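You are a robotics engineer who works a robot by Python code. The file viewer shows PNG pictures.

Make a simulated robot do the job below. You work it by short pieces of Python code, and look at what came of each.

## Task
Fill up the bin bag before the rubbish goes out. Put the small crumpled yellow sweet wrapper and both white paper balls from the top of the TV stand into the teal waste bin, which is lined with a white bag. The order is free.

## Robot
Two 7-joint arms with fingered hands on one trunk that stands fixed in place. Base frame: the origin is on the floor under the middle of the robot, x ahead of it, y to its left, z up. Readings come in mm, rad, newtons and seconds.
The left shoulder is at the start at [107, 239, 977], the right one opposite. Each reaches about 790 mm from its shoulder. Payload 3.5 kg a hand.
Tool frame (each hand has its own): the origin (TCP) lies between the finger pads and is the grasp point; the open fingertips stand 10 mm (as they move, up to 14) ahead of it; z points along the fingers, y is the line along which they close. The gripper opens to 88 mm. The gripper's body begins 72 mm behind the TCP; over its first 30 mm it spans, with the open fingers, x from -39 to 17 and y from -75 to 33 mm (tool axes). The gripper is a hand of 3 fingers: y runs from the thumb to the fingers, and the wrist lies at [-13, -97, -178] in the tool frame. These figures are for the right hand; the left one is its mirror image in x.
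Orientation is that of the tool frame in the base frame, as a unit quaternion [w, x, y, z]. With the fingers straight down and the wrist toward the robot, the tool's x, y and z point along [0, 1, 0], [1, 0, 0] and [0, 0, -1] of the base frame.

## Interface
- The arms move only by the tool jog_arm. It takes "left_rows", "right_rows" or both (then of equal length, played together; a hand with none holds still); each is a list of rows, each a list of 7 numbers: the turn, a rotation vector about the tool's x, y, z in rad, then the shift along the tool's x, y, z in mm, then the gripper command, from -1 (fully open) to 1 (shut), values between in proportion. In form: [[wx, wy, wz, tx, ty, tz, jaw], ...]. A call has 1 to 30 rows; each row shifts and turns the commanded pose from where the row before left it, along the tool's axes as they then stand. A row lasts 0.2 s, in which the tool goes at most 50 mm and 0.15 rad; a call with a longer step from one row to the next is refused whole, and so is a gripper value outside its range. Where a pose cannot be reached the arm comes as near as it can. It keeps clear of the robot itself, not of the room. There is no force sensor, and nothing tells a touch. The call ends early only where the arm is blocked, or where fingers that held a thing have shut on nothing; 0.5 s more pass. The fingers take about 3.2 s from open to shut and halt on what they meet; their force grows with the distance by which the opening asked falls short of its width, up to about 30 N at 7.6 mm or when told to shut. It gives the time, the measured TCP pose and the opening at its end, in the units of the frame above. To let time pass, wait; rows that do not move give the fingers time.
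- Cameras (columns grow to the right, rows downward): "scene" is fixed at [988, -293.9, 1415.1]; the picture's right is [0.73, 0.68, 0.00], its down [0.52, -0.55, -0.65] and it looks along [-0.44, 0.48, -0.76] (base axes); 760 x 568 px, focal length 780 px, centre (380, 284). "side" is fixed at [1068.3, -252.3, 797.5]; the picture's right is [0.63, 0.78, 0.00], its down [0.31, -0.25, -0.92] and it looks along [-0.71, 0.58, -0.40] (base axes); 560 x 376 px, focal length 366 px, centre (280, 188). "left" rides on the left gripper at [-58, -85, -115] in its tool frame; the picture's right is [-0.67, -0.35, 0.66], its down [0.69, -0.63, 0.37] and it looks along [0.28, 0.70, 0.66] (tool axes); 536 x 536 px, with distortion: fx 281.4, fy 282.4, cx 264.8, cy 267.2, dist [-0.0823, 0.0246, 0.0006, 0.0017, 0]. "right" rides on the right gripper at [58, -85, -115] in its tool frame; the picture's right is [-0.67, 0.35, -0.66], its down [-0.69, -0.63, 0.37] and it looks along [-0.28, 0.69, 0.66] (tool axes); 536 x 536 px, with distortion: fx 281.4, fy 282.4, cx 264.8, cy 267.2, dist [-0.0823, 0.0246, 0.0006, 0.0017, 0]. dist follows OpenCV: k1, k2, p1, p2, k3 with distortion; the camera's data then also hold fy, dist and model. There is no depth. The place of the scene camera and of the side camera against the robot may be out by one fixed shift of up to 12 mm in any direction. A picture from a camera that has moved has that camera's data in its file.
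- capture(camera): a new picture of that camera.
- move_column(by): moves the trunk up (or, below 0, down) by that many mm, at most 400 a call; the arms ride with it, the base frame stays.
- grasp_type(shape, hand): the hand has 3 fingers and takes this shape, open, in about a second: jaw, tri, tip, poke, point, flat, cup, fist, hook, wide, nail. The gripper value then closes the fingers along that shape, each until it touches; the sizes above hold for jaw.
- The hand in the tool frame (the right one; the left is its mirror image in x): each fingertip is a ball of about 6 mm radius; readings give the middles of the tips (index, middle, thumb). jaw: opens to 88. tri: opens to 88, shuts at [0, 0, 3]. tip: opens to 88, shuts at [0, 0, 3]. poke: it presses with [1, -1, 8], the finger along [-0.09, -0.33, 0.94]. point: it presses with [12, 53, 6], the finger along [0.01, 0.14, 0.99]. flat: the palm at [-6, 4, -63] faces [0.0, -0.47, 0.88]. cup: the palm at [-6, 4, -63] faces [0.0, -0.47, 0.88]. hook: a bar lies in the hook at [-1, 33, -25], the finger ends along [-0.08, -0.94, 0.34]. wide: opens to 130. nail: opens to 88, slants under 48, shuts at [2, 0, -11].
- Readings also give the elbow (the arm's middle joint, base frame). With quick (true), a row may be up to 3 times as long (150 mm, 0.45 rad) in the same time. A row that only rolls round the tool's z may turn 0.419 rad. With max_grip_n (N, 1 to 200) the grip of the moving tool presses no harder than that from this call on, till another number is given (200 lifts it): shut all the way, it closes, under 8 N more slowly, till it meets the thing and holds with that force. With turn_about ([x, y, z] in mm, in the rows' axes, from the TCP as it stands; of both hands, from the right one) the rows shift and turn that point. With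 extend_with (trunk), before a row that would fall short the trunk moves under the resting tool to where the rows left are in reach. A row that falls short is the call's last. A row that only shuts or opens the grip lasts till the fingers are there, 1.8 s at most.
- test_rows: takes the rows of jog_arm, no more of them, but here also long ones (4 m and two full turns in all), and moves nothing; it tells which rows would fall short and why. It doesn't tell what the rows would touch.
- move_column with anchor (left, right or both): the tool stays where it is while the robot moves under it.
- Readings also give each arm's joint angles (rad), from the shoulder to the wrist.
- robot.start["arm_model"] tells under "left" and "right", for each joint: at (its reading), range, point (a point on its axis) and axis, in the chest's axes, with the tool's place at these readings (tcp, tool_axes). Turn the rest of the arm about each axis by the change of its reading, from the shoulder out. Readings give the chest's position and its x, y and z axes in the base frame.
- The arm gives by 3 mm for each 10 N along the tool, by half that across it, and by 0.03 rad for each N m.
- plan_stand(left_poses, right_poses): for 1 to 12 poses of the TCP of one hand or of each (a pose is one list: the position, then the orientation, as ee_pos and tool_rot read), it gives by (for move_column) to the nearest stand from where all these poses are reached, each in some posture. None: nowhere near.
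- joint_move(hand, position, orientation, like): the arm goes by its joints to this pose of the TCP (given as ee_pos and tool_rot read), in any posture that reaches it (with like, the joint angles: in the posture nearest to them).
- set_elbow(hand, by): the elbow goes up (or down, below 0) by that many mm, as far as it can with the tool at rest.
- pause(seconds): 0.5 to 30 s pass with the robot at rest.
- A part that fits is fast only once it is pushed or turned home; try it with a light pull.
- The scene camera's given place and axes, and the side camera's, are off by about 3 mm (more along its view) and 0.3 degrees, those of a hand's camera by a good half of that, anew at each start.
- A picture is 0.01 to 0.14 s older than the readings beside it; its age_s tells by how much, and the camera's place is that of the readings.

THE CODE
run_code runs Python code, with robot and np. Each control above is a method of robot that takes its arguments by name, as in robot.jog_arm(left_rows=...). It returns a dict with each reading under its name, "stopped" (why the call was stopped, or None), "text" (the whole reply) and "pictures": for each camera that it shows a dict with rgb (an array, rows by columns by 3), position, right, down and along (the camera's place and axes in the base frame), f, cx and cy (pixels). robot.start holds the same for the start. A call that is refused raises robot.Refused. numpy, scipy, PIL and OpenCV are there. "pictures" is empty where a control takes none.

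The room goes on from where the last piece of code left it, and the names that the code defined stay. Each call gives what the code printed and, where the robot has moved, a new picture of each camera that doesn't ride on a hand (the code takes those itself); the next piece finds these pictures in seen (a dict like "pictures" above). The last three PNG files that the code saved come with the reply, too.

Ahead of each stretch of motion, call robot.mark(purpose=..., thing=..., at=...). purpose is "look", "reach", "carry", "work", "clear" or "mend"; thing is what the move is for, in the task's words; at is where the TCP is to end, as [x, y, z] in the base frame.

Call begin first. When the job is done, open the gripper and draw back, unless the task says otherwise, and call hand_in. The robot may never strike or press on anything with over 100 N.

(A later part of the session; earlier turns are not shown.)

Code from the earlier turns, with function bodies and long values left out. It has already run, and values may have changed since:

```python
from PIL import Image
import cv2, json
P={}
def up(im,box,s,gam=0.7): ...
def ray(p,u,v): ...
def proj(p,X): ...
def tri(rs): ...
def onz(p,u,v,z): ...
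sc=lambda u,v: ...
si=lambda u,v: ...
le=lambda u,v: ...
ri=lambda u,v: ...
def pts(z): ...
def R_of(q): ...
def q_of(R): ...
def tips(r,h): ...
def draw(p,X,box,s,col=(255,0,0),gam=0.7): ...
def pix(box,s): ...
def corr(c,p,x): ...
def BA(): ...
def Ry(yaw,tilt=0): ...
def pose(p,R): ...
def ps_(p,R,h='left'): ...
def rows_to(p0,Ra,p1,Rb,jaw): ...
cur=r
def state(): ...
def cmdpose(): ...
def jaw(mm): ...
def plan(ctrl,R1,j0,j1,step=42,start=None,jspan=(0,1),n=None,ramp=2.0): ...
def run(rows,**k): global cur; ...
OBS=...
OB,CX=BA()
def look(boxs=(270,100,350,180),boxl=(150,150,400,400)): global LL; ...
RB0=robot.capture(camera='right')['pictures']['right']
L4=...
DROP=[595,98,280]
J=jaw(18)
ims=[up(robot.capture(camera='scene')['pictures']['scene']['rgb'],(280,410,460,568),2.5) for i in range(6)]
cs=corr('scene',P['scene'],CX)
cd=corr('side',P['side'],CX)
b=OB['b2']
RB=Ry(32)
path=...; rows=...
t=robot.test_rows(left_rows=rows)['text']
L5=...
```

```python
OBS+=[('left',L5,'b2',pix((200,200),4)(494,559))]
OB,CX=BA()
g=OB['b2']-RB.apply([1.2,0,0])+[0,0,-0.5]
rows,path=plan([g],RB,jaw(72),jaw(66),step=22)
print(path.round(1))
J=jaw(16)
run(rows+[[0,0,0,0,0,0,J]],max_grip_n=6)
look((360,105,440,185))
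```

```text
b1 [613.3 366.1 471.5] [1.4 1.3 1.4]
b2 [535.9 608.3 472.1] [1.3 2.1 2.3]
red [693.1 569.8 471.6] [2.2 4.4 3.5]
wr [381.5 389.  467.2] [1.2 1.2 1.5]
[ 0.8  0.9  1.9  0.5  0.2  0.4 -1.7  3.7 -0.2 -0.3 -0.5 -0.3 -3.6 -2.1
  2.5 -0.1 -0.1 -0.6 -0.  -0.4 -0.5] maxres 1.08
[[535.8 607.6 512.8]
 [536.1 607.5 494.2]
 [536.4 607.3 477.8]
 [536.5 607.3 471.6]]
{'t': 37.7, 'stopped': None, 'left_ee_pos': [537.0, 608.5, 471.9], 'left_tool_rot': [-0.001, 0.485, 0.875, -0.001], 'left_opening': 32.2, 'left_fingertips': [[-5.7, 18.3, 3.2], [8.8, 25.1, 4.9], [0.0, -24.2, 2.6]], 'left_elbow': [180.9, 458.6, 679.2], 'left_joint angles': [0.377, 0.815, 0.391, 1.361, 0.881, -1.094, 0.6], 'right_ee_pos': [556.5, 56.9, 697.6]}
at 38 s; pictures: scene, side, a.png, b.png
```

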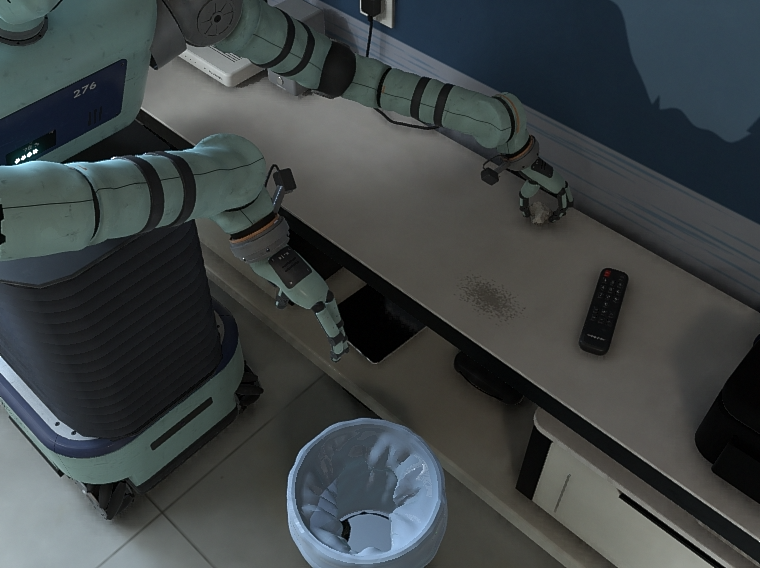

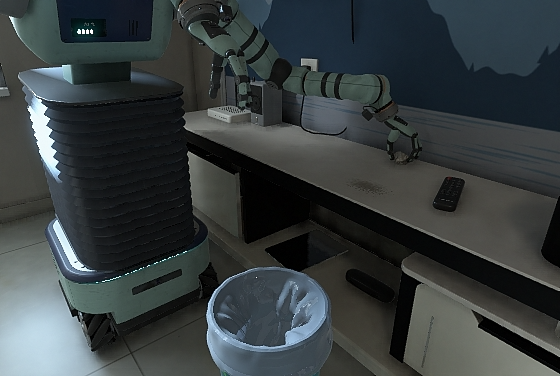

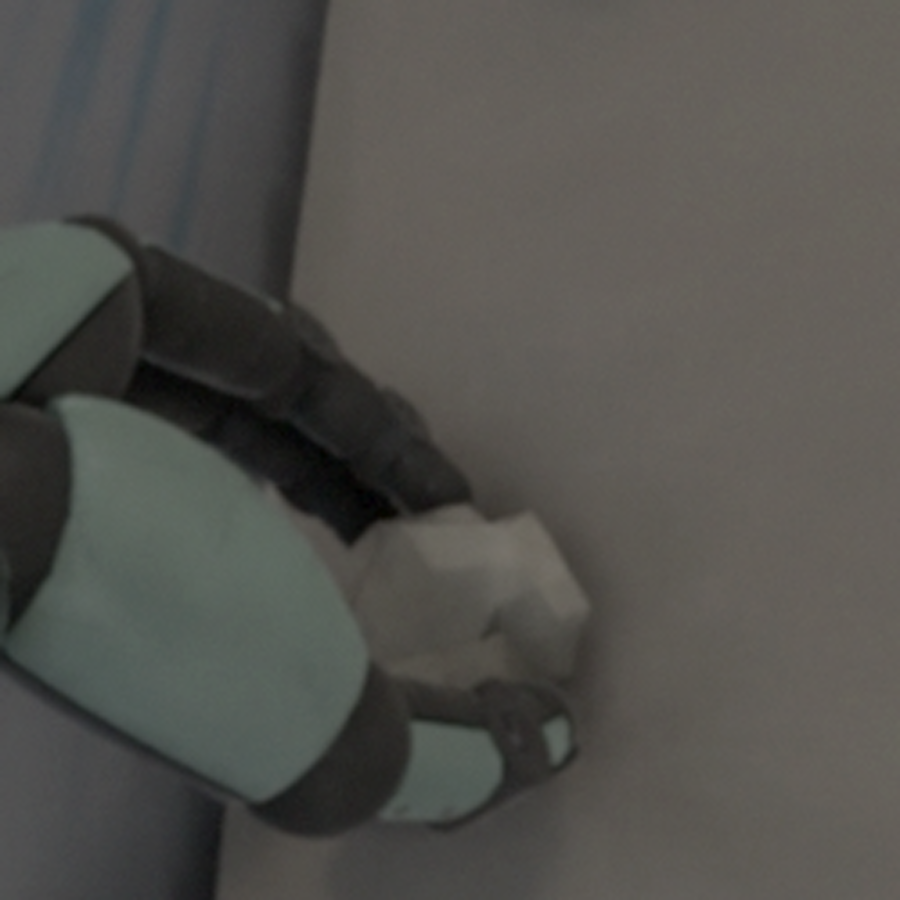

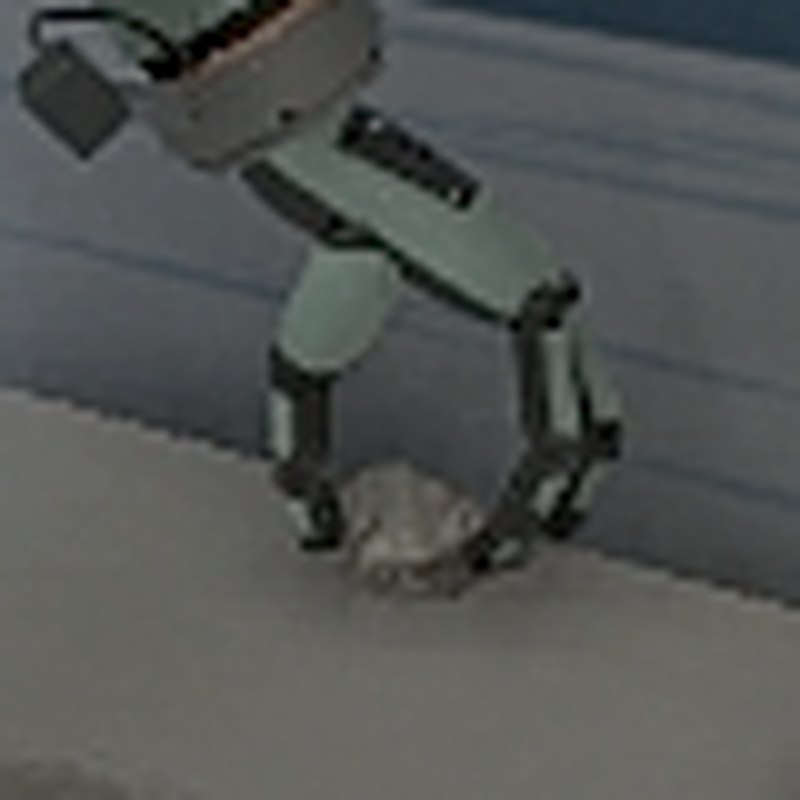

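```python
DROP=[596,98,280]
robot.mark(purpose="carry",thing="white paper ball (near the wall)",at=DROP)
rows,path=plan([[536,607,530],[548,520,545],[585,240,545],[596,100,400],DROP],Ry(-10),J,J,step=42,ramp=3)
print(path.round(0));t=robot.test_rows(left_rows=rows)['text'];print(t)
if t.startswith('every'):
    run(rows)
    look((190,190,370,370),(0,0,536,536))
```

```text
[[536. 607. 483.]
 [537. 602. 507.]
 [540. 576. 534.]
 [546. 536. 541.]
 [551. 496. 543.]
 [557. 455. 544.]
 [562. 415. 545.]
 [567. 374. 545.]
 [573. 333. 543.]
 [578. 293. 537.]
 [582. 254. 526.]
 [586. 217. 509.]
 [589. 184. 485.]
 [592. 155. 456.]
 [593. 133. 422.]
 [595. 116. 385.]
 [596. 105. 345.]
 [596. 100. 310.]
 [596.  98. 288.]
 [596.  98. 280.]]
every row is in reach
left fingertips at the last pose, as now bent (base frame): [[614.0, 90.0, 277.0], [621.0, 103.0, 276.0], [573.0, 102.0, 277.0]]
{'t': 42.2, 'stopped': None, 'left_ee_pos': [595.2, 98.8, 278.5], 'left_tool_rot': [-0.001, 0.766, 0.643, 0.0], 'left_opening': 29.1, 'left_fingertips': [[-4.7, 16.6, 3.0], [9.5, 22.5, 3.0], [-0.1, -23.0, 3.7]], 'left_elbow': [296.4, 259.4, 612.0], 'left_joint angles': [0.871, 0.251, -0.656, 0.915, 0.079, -0.649, 0.988], 'right_ee_pos': [556.5, 56.4, 697.7]}
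at 42 s; pictures: scene, side, a.png, b.png
```

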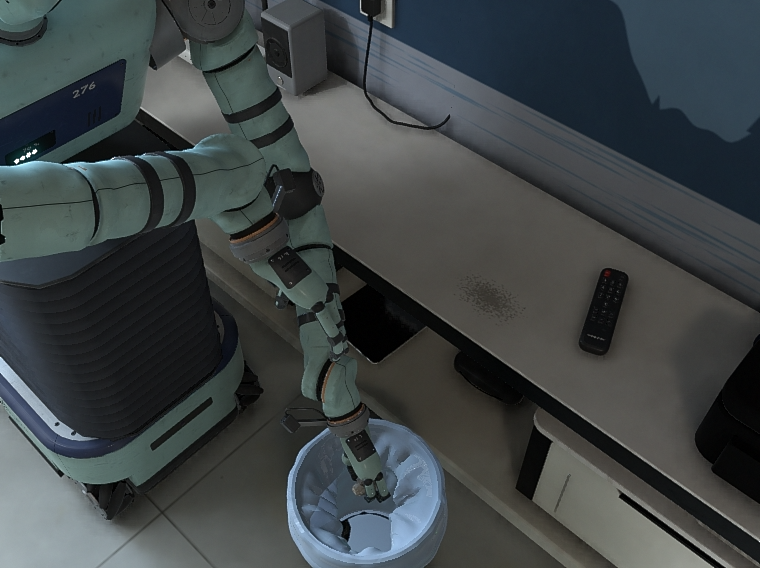

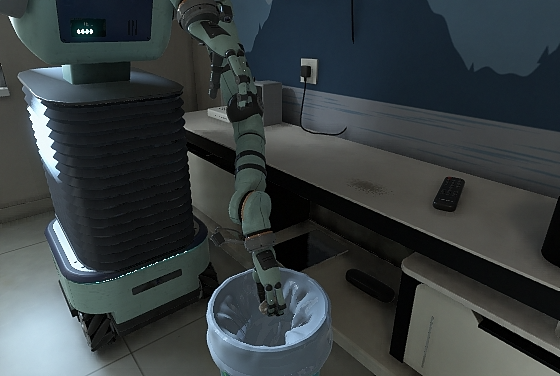

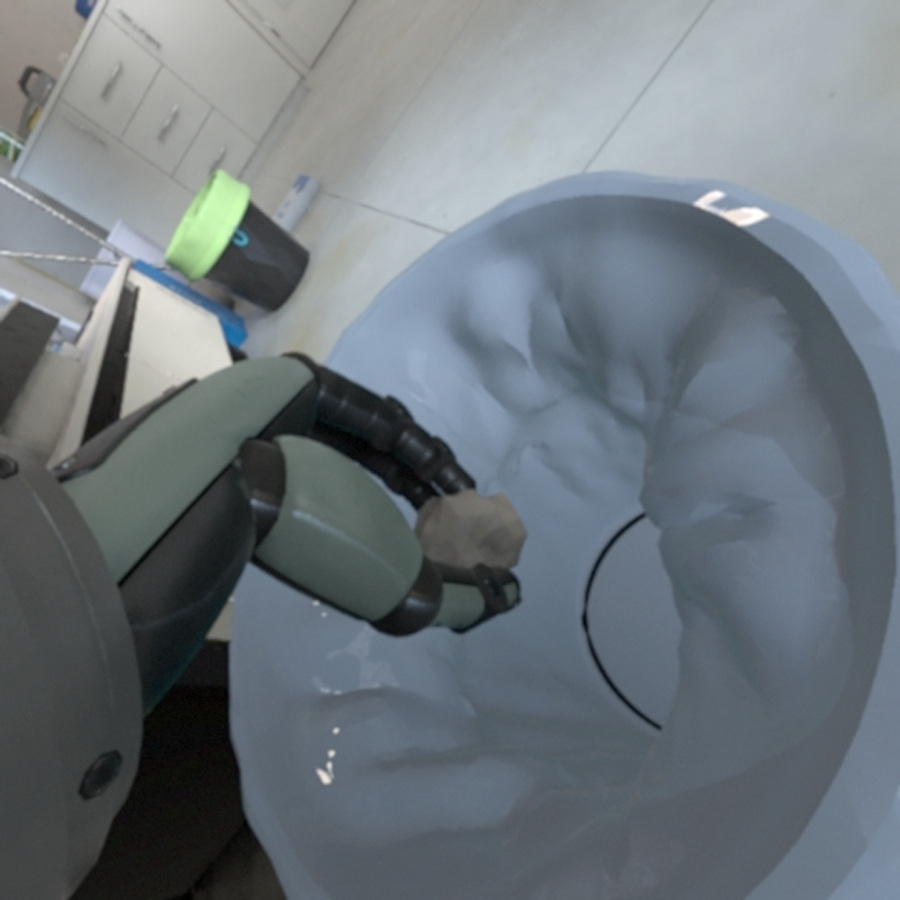

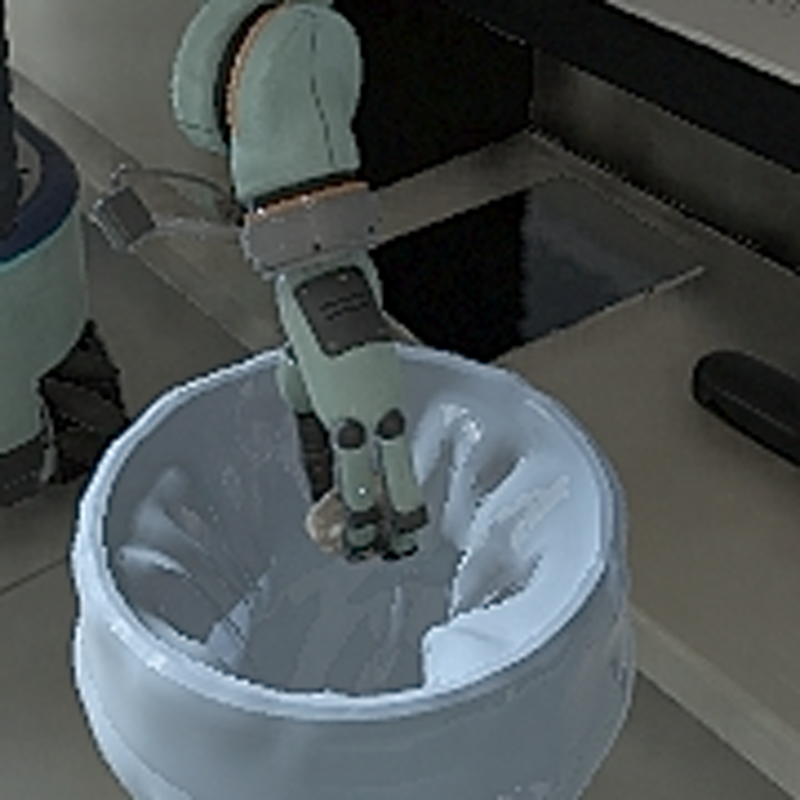

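```python
robot.mark(purpose="clear",thing="white paper ball (near the wall)",at=DROP)
run([[0,0,0,0,0,0,jaw(72)]])
Image.fromarray(up(robot.capture(camera='scene')['pictures']['scene']['rgb'],(280,410,460,568),4)).save('c.png')
look((190,190,370,370),(0,0,536,536))
```

```text
{'t': 43.6, 'stopped': None, 'left_ee_pos': [596.0, 99.1, 280.6], 'left_tool_rot': [-0.001, 0.766, 0.643, 0.0], 'left_opening': 73.3, 'left_fingertips': [[-4.6, 40.9, 3.7], [8.9, 41.7, 2.7], [-0.1, -43.7, 2.9]], 'left_elbow': [295.7, 262.2, 616.0], 'left_joint angles': [0.871, 0.251, -0.656, 0.916, 0.082, -0.653, 0.986], 'right_ee_pos': [556.6, 56.5, 697.6]}
at 44 s; pictures: scene, side, c.png, a.png, b.png
```

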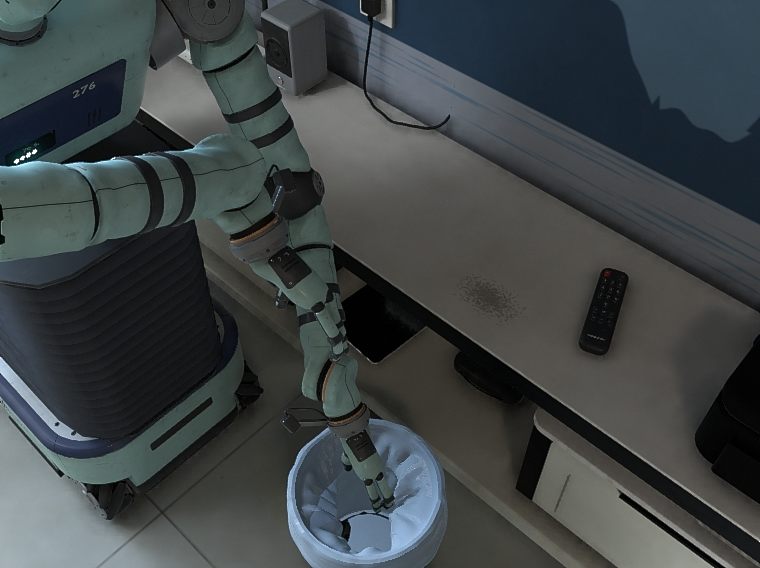

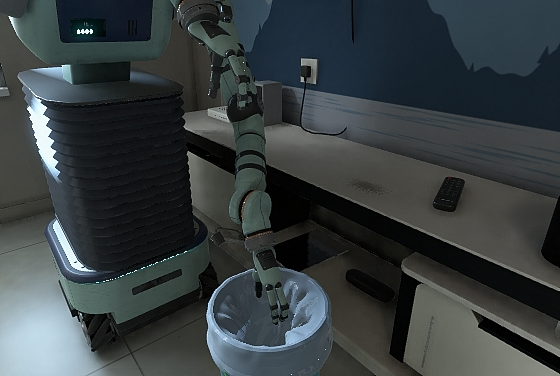

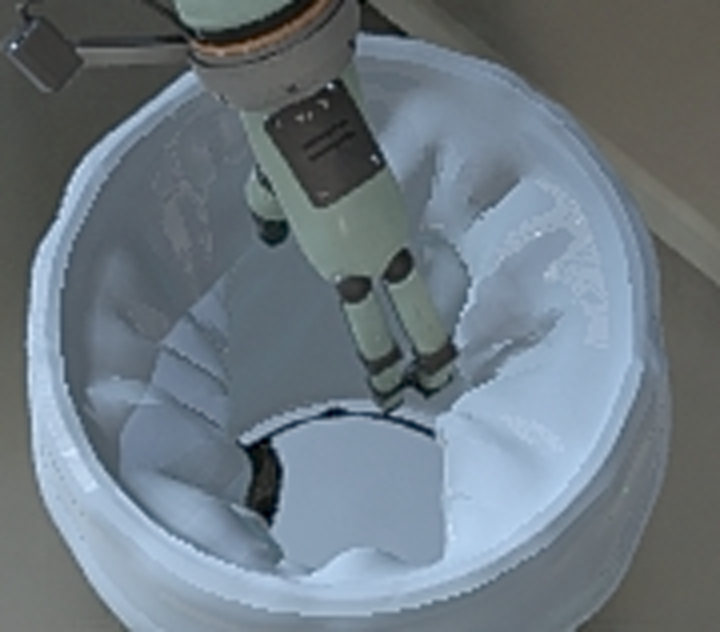

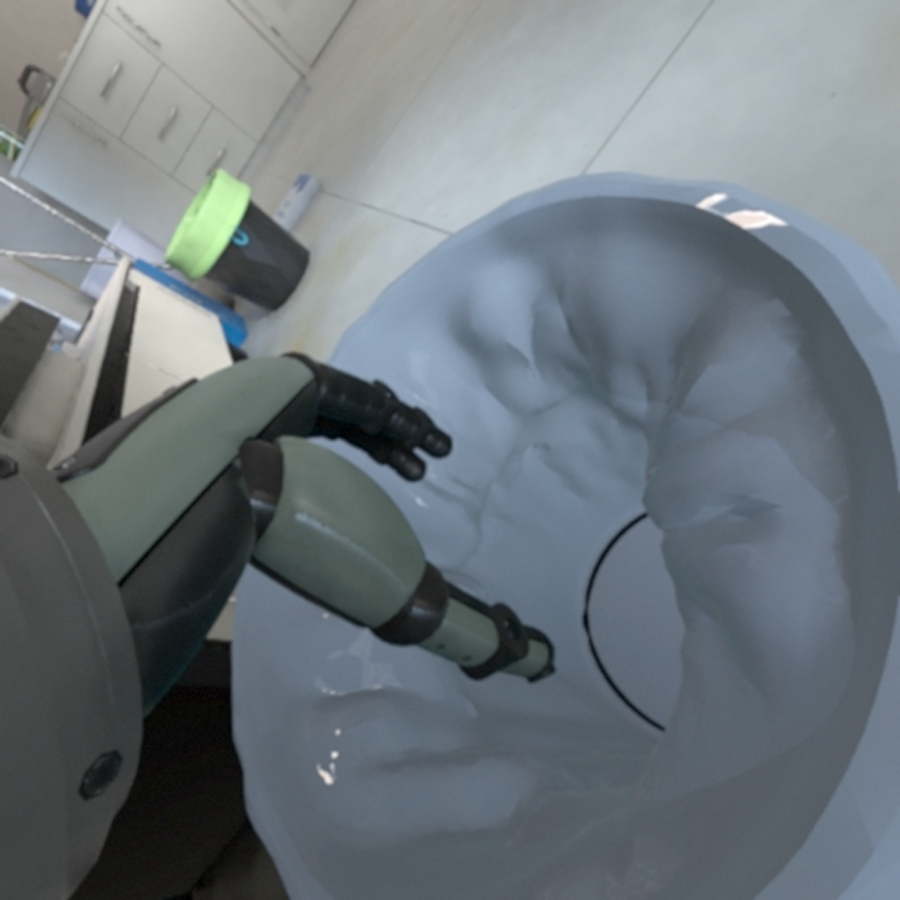

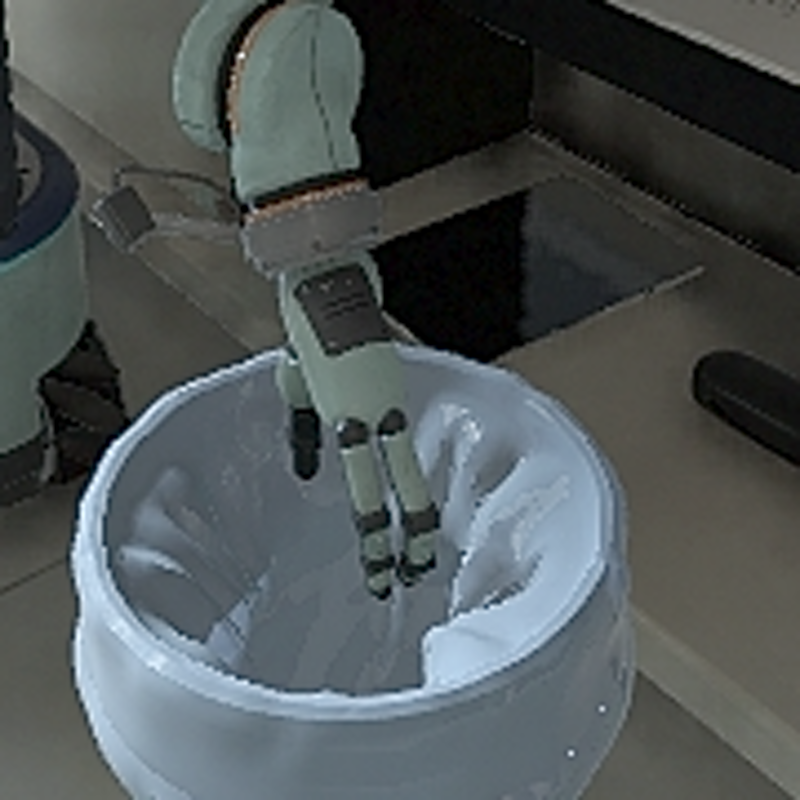

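```python
END=[620,245,545]
robot.mark(purpose="clear",thing="teal waste bin",at=END)
rows,path=plan([[596,100,400],END],Ry(0),jaw(72),-1,step=44,jspan=(0.15,0.7))
print(path.round(0));t=robot.test_rows(left_rows=rows)['text'];print(t)
if t.startswith('every'):
    run(rows)
    LF=robot.capture(camera='left')['pictures']['left'];RF=robot.capture(camera='right')['pictures']['right']
    Image.fromarray(up(LF['rgb'],(0,0,536,536),2)).save('a.png')
    Image.fromarray(up(RF['rgb'],(0,0,536,536),2)).save('b.png')
    Image.fromarray(up(robot.capture(camera='scene')['pictures']['scene']['rgb'],(280,410,460,568),4)).save('c.png')
```

```text
[[597.  99. 297.]
 [598. 105. 334.]
 [600. 119. 373.]
 [603. 138. 411.]
 [606. 161. 446.]
 [610. 186. 480.]
 [615. 213. 512.]
 [619. 236. 536.]
 [620. 245. 545.]]
every row is in reach
left fingertips at the last pose, as now bent (base frame): [[660.0, 240.0, 541.0], [661.0, 254.0, 542.0], [576.0, 245.0, 542.0]]
{'t': 46.9, 'stopped': None, 'left_ee_pos': [619.5, 244.9, 543.9], 'left_tool_rot': [-0.003, 0.708, 0.706, -0.001], 'left_opening': 82.9, 'left_fingertips': [[-4.7, 49.3, 1.4], [9.5, 49.3, 2.9], [-0.2, -49.3, 0.9]], 'left_elbow': [278.9, 390.7, 655.9], 'left_joint angles': [0.742, 0.667, -0.208, 1.89, 0.848, -1.623, 1.037], 'right_ee_pos': [556.6, 56.8, 697.6]}
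at 47 s; pictures: scene, side, a.png, b.png, c.png
```

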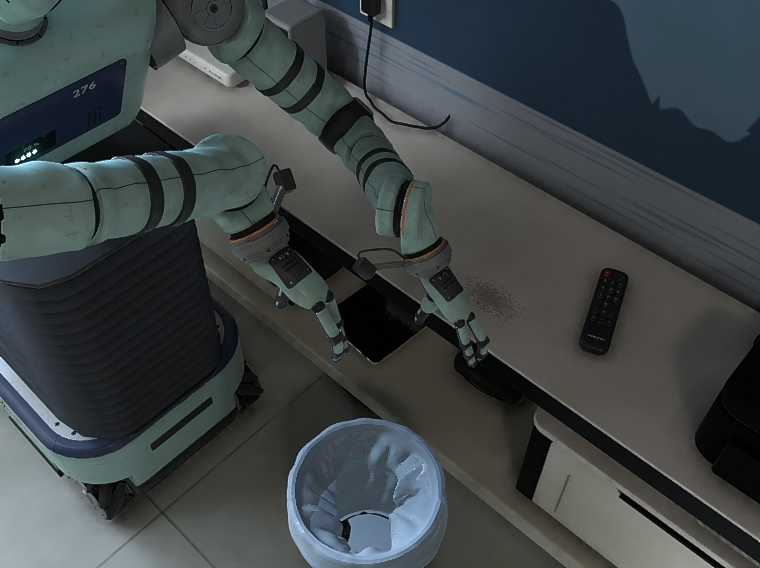

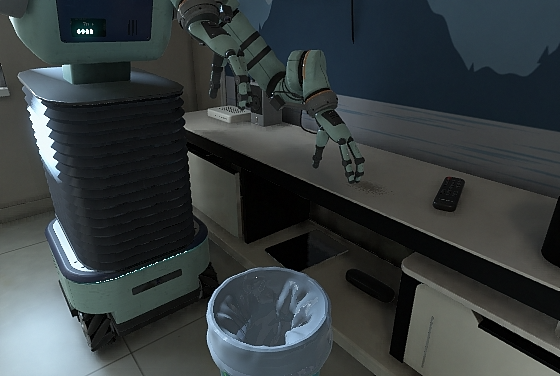

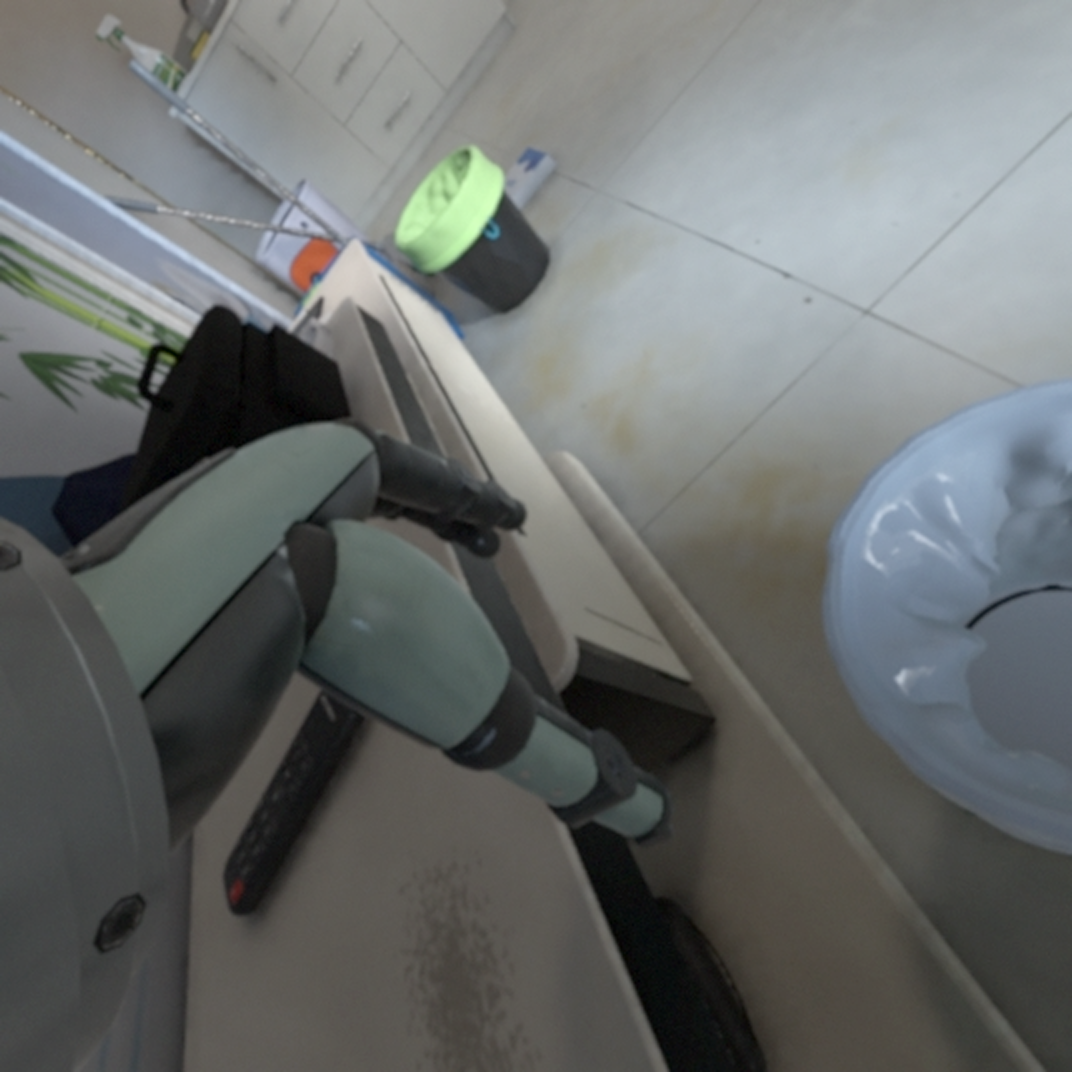

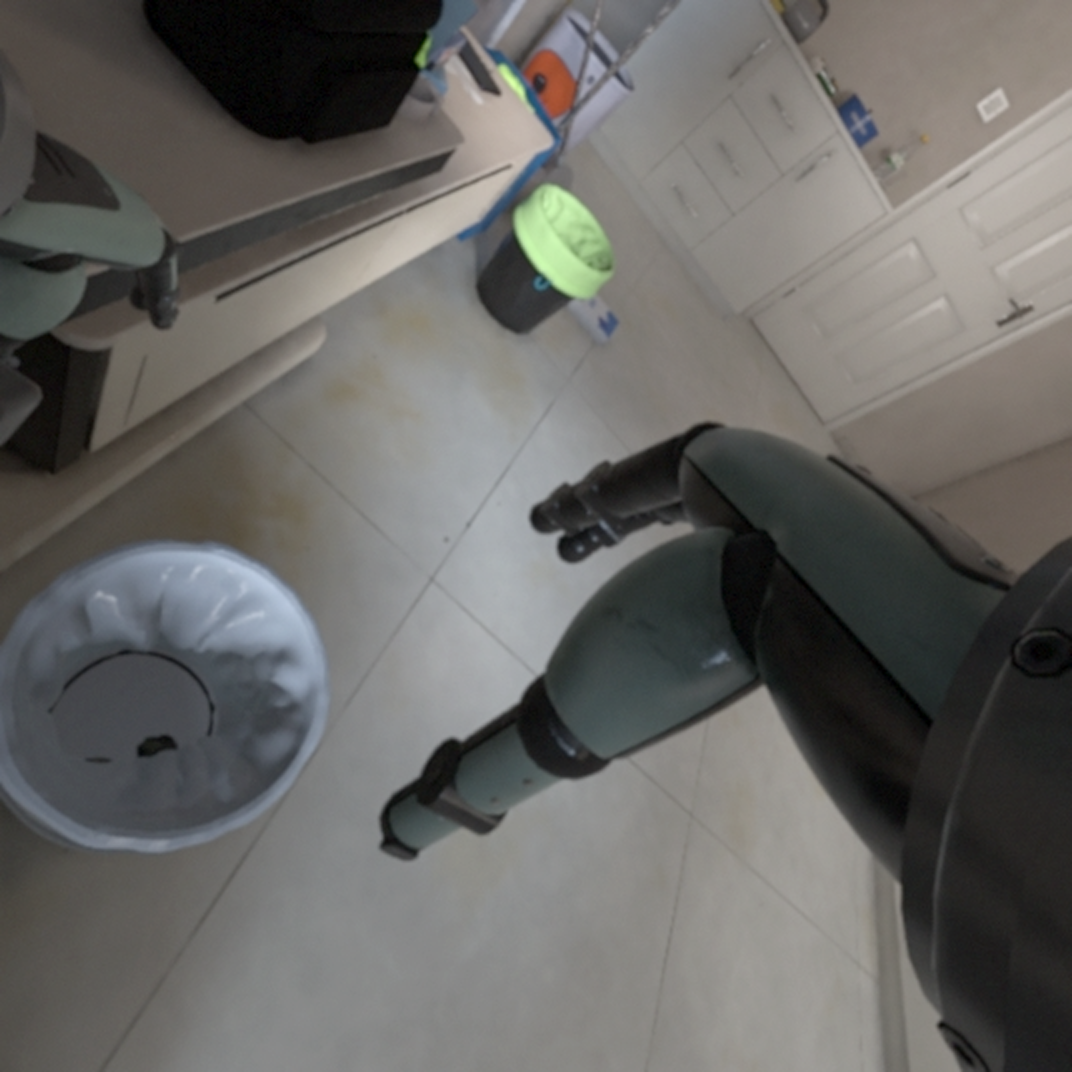

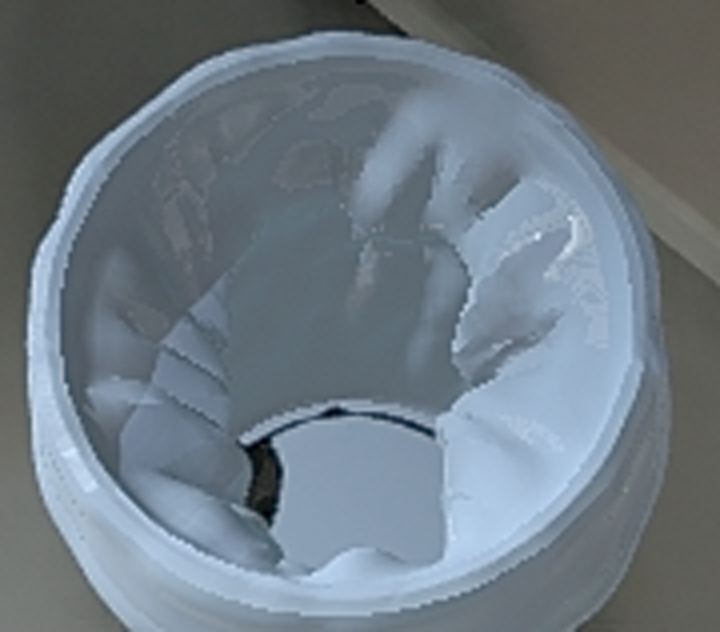

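```python
w=tri([ray(cs,378.5,508),ray(RB0,118/4,220+547/4)]);print(w)
th=np.radians(np.arange(0,360,10))
ring=np.vstack([np.stack([598+r*np.cos(th),98+r*np.sin(th),0*th+10],1) for r in (115,180)])
LF=robot.capture(camera='left')['pictures']['left']
a=draw(LF,ring,(336,300,536,536),4,gam=0.55)
u,v=proj(LF,w[0])[0];print(u,v);cv2.circle(a,(int((u-336)*4),int((v-300)*4)),8,(0,255,0),2)
Image.fromarray(a).save('a.png')
Image.fromarray(draw(L4,ring,(336,100,536,450),3,gam=0.55)).save('b.png')
Image.fromarray(draw(L5,ring,(0,0,536,536),2,gam=0.55)).save('c.png')
```

```text
(array([567.1, 159.6,  60.5]), [3.2, 3.2])
521.4346997787834 382.2731638784079
at 47 s; pictures: a.png, b.png, c.png
```

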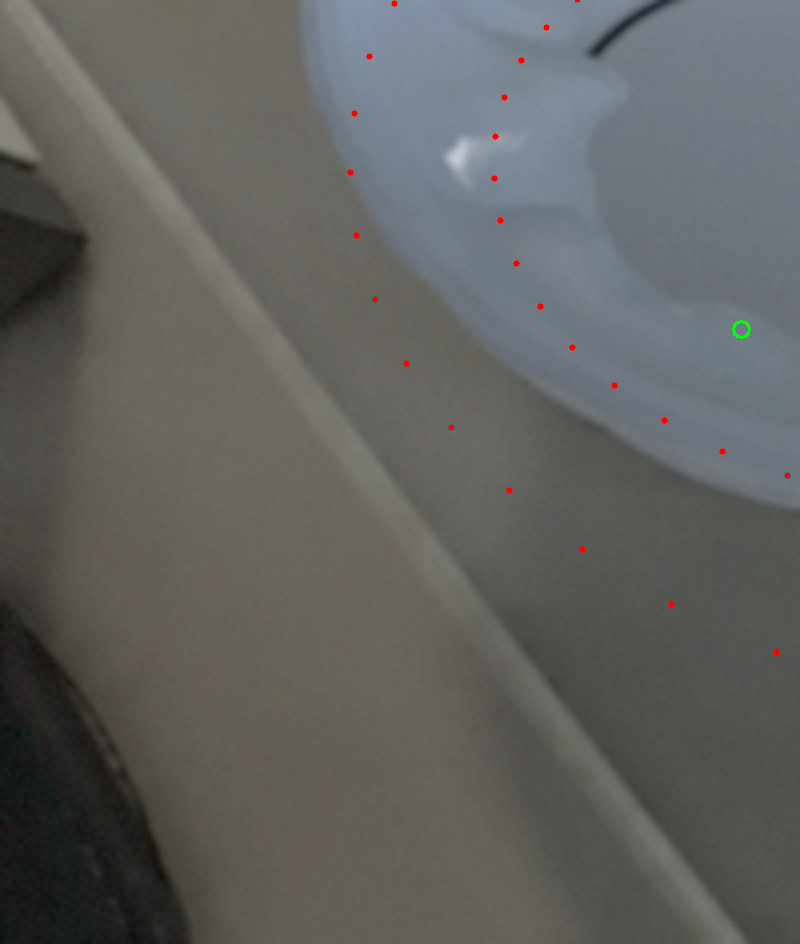

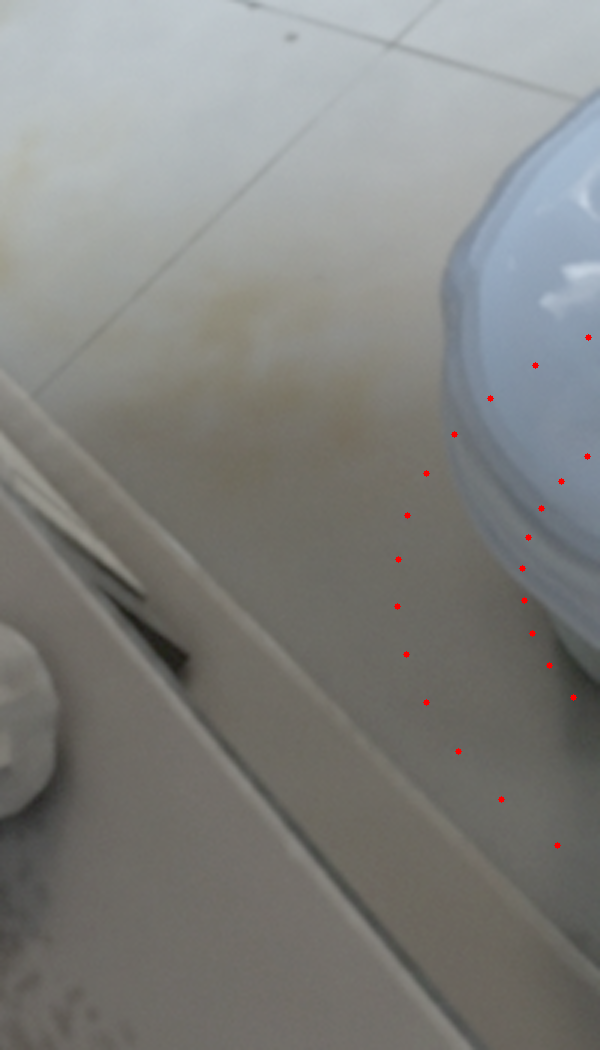

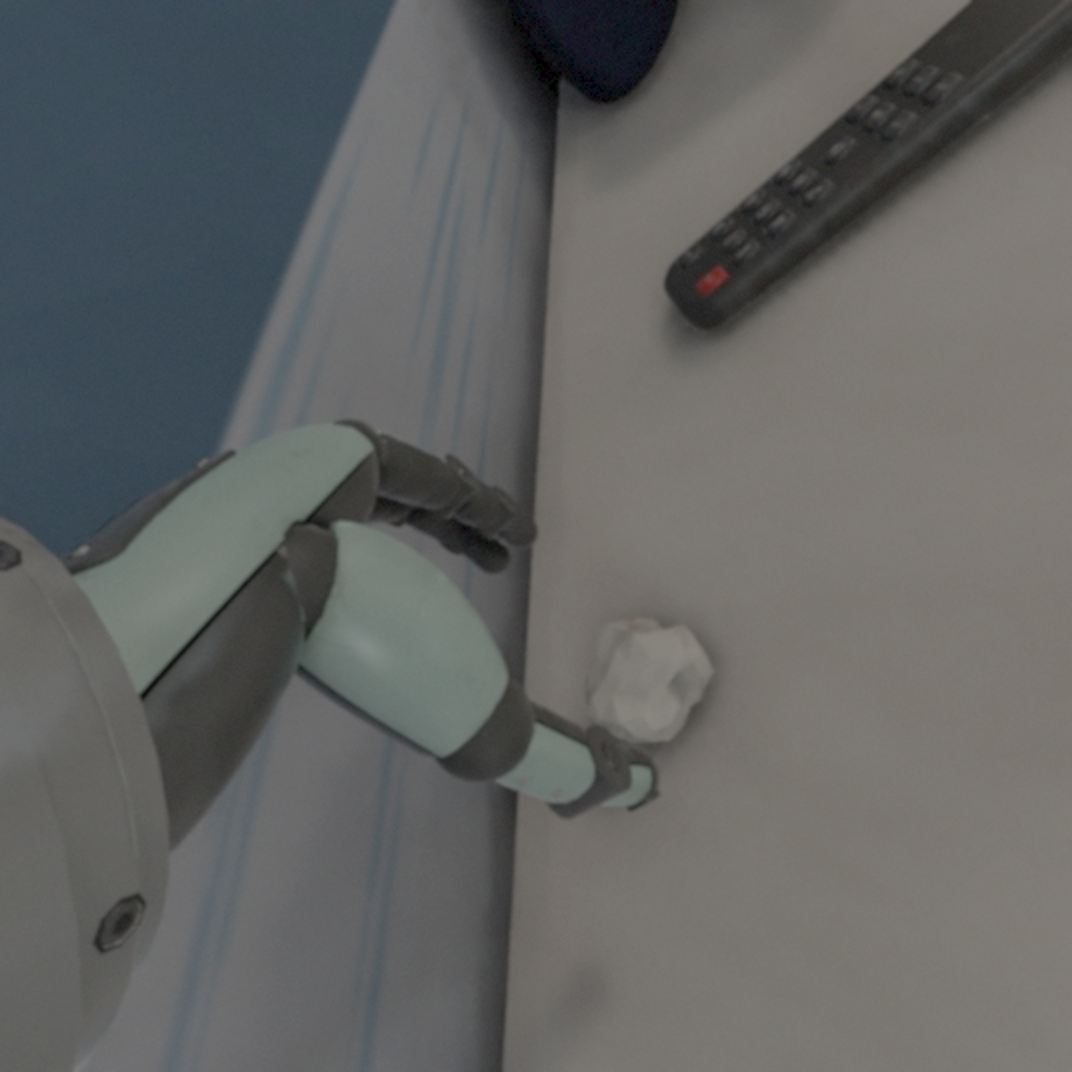

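Request:
hand_in()

```text
Handed in.
```

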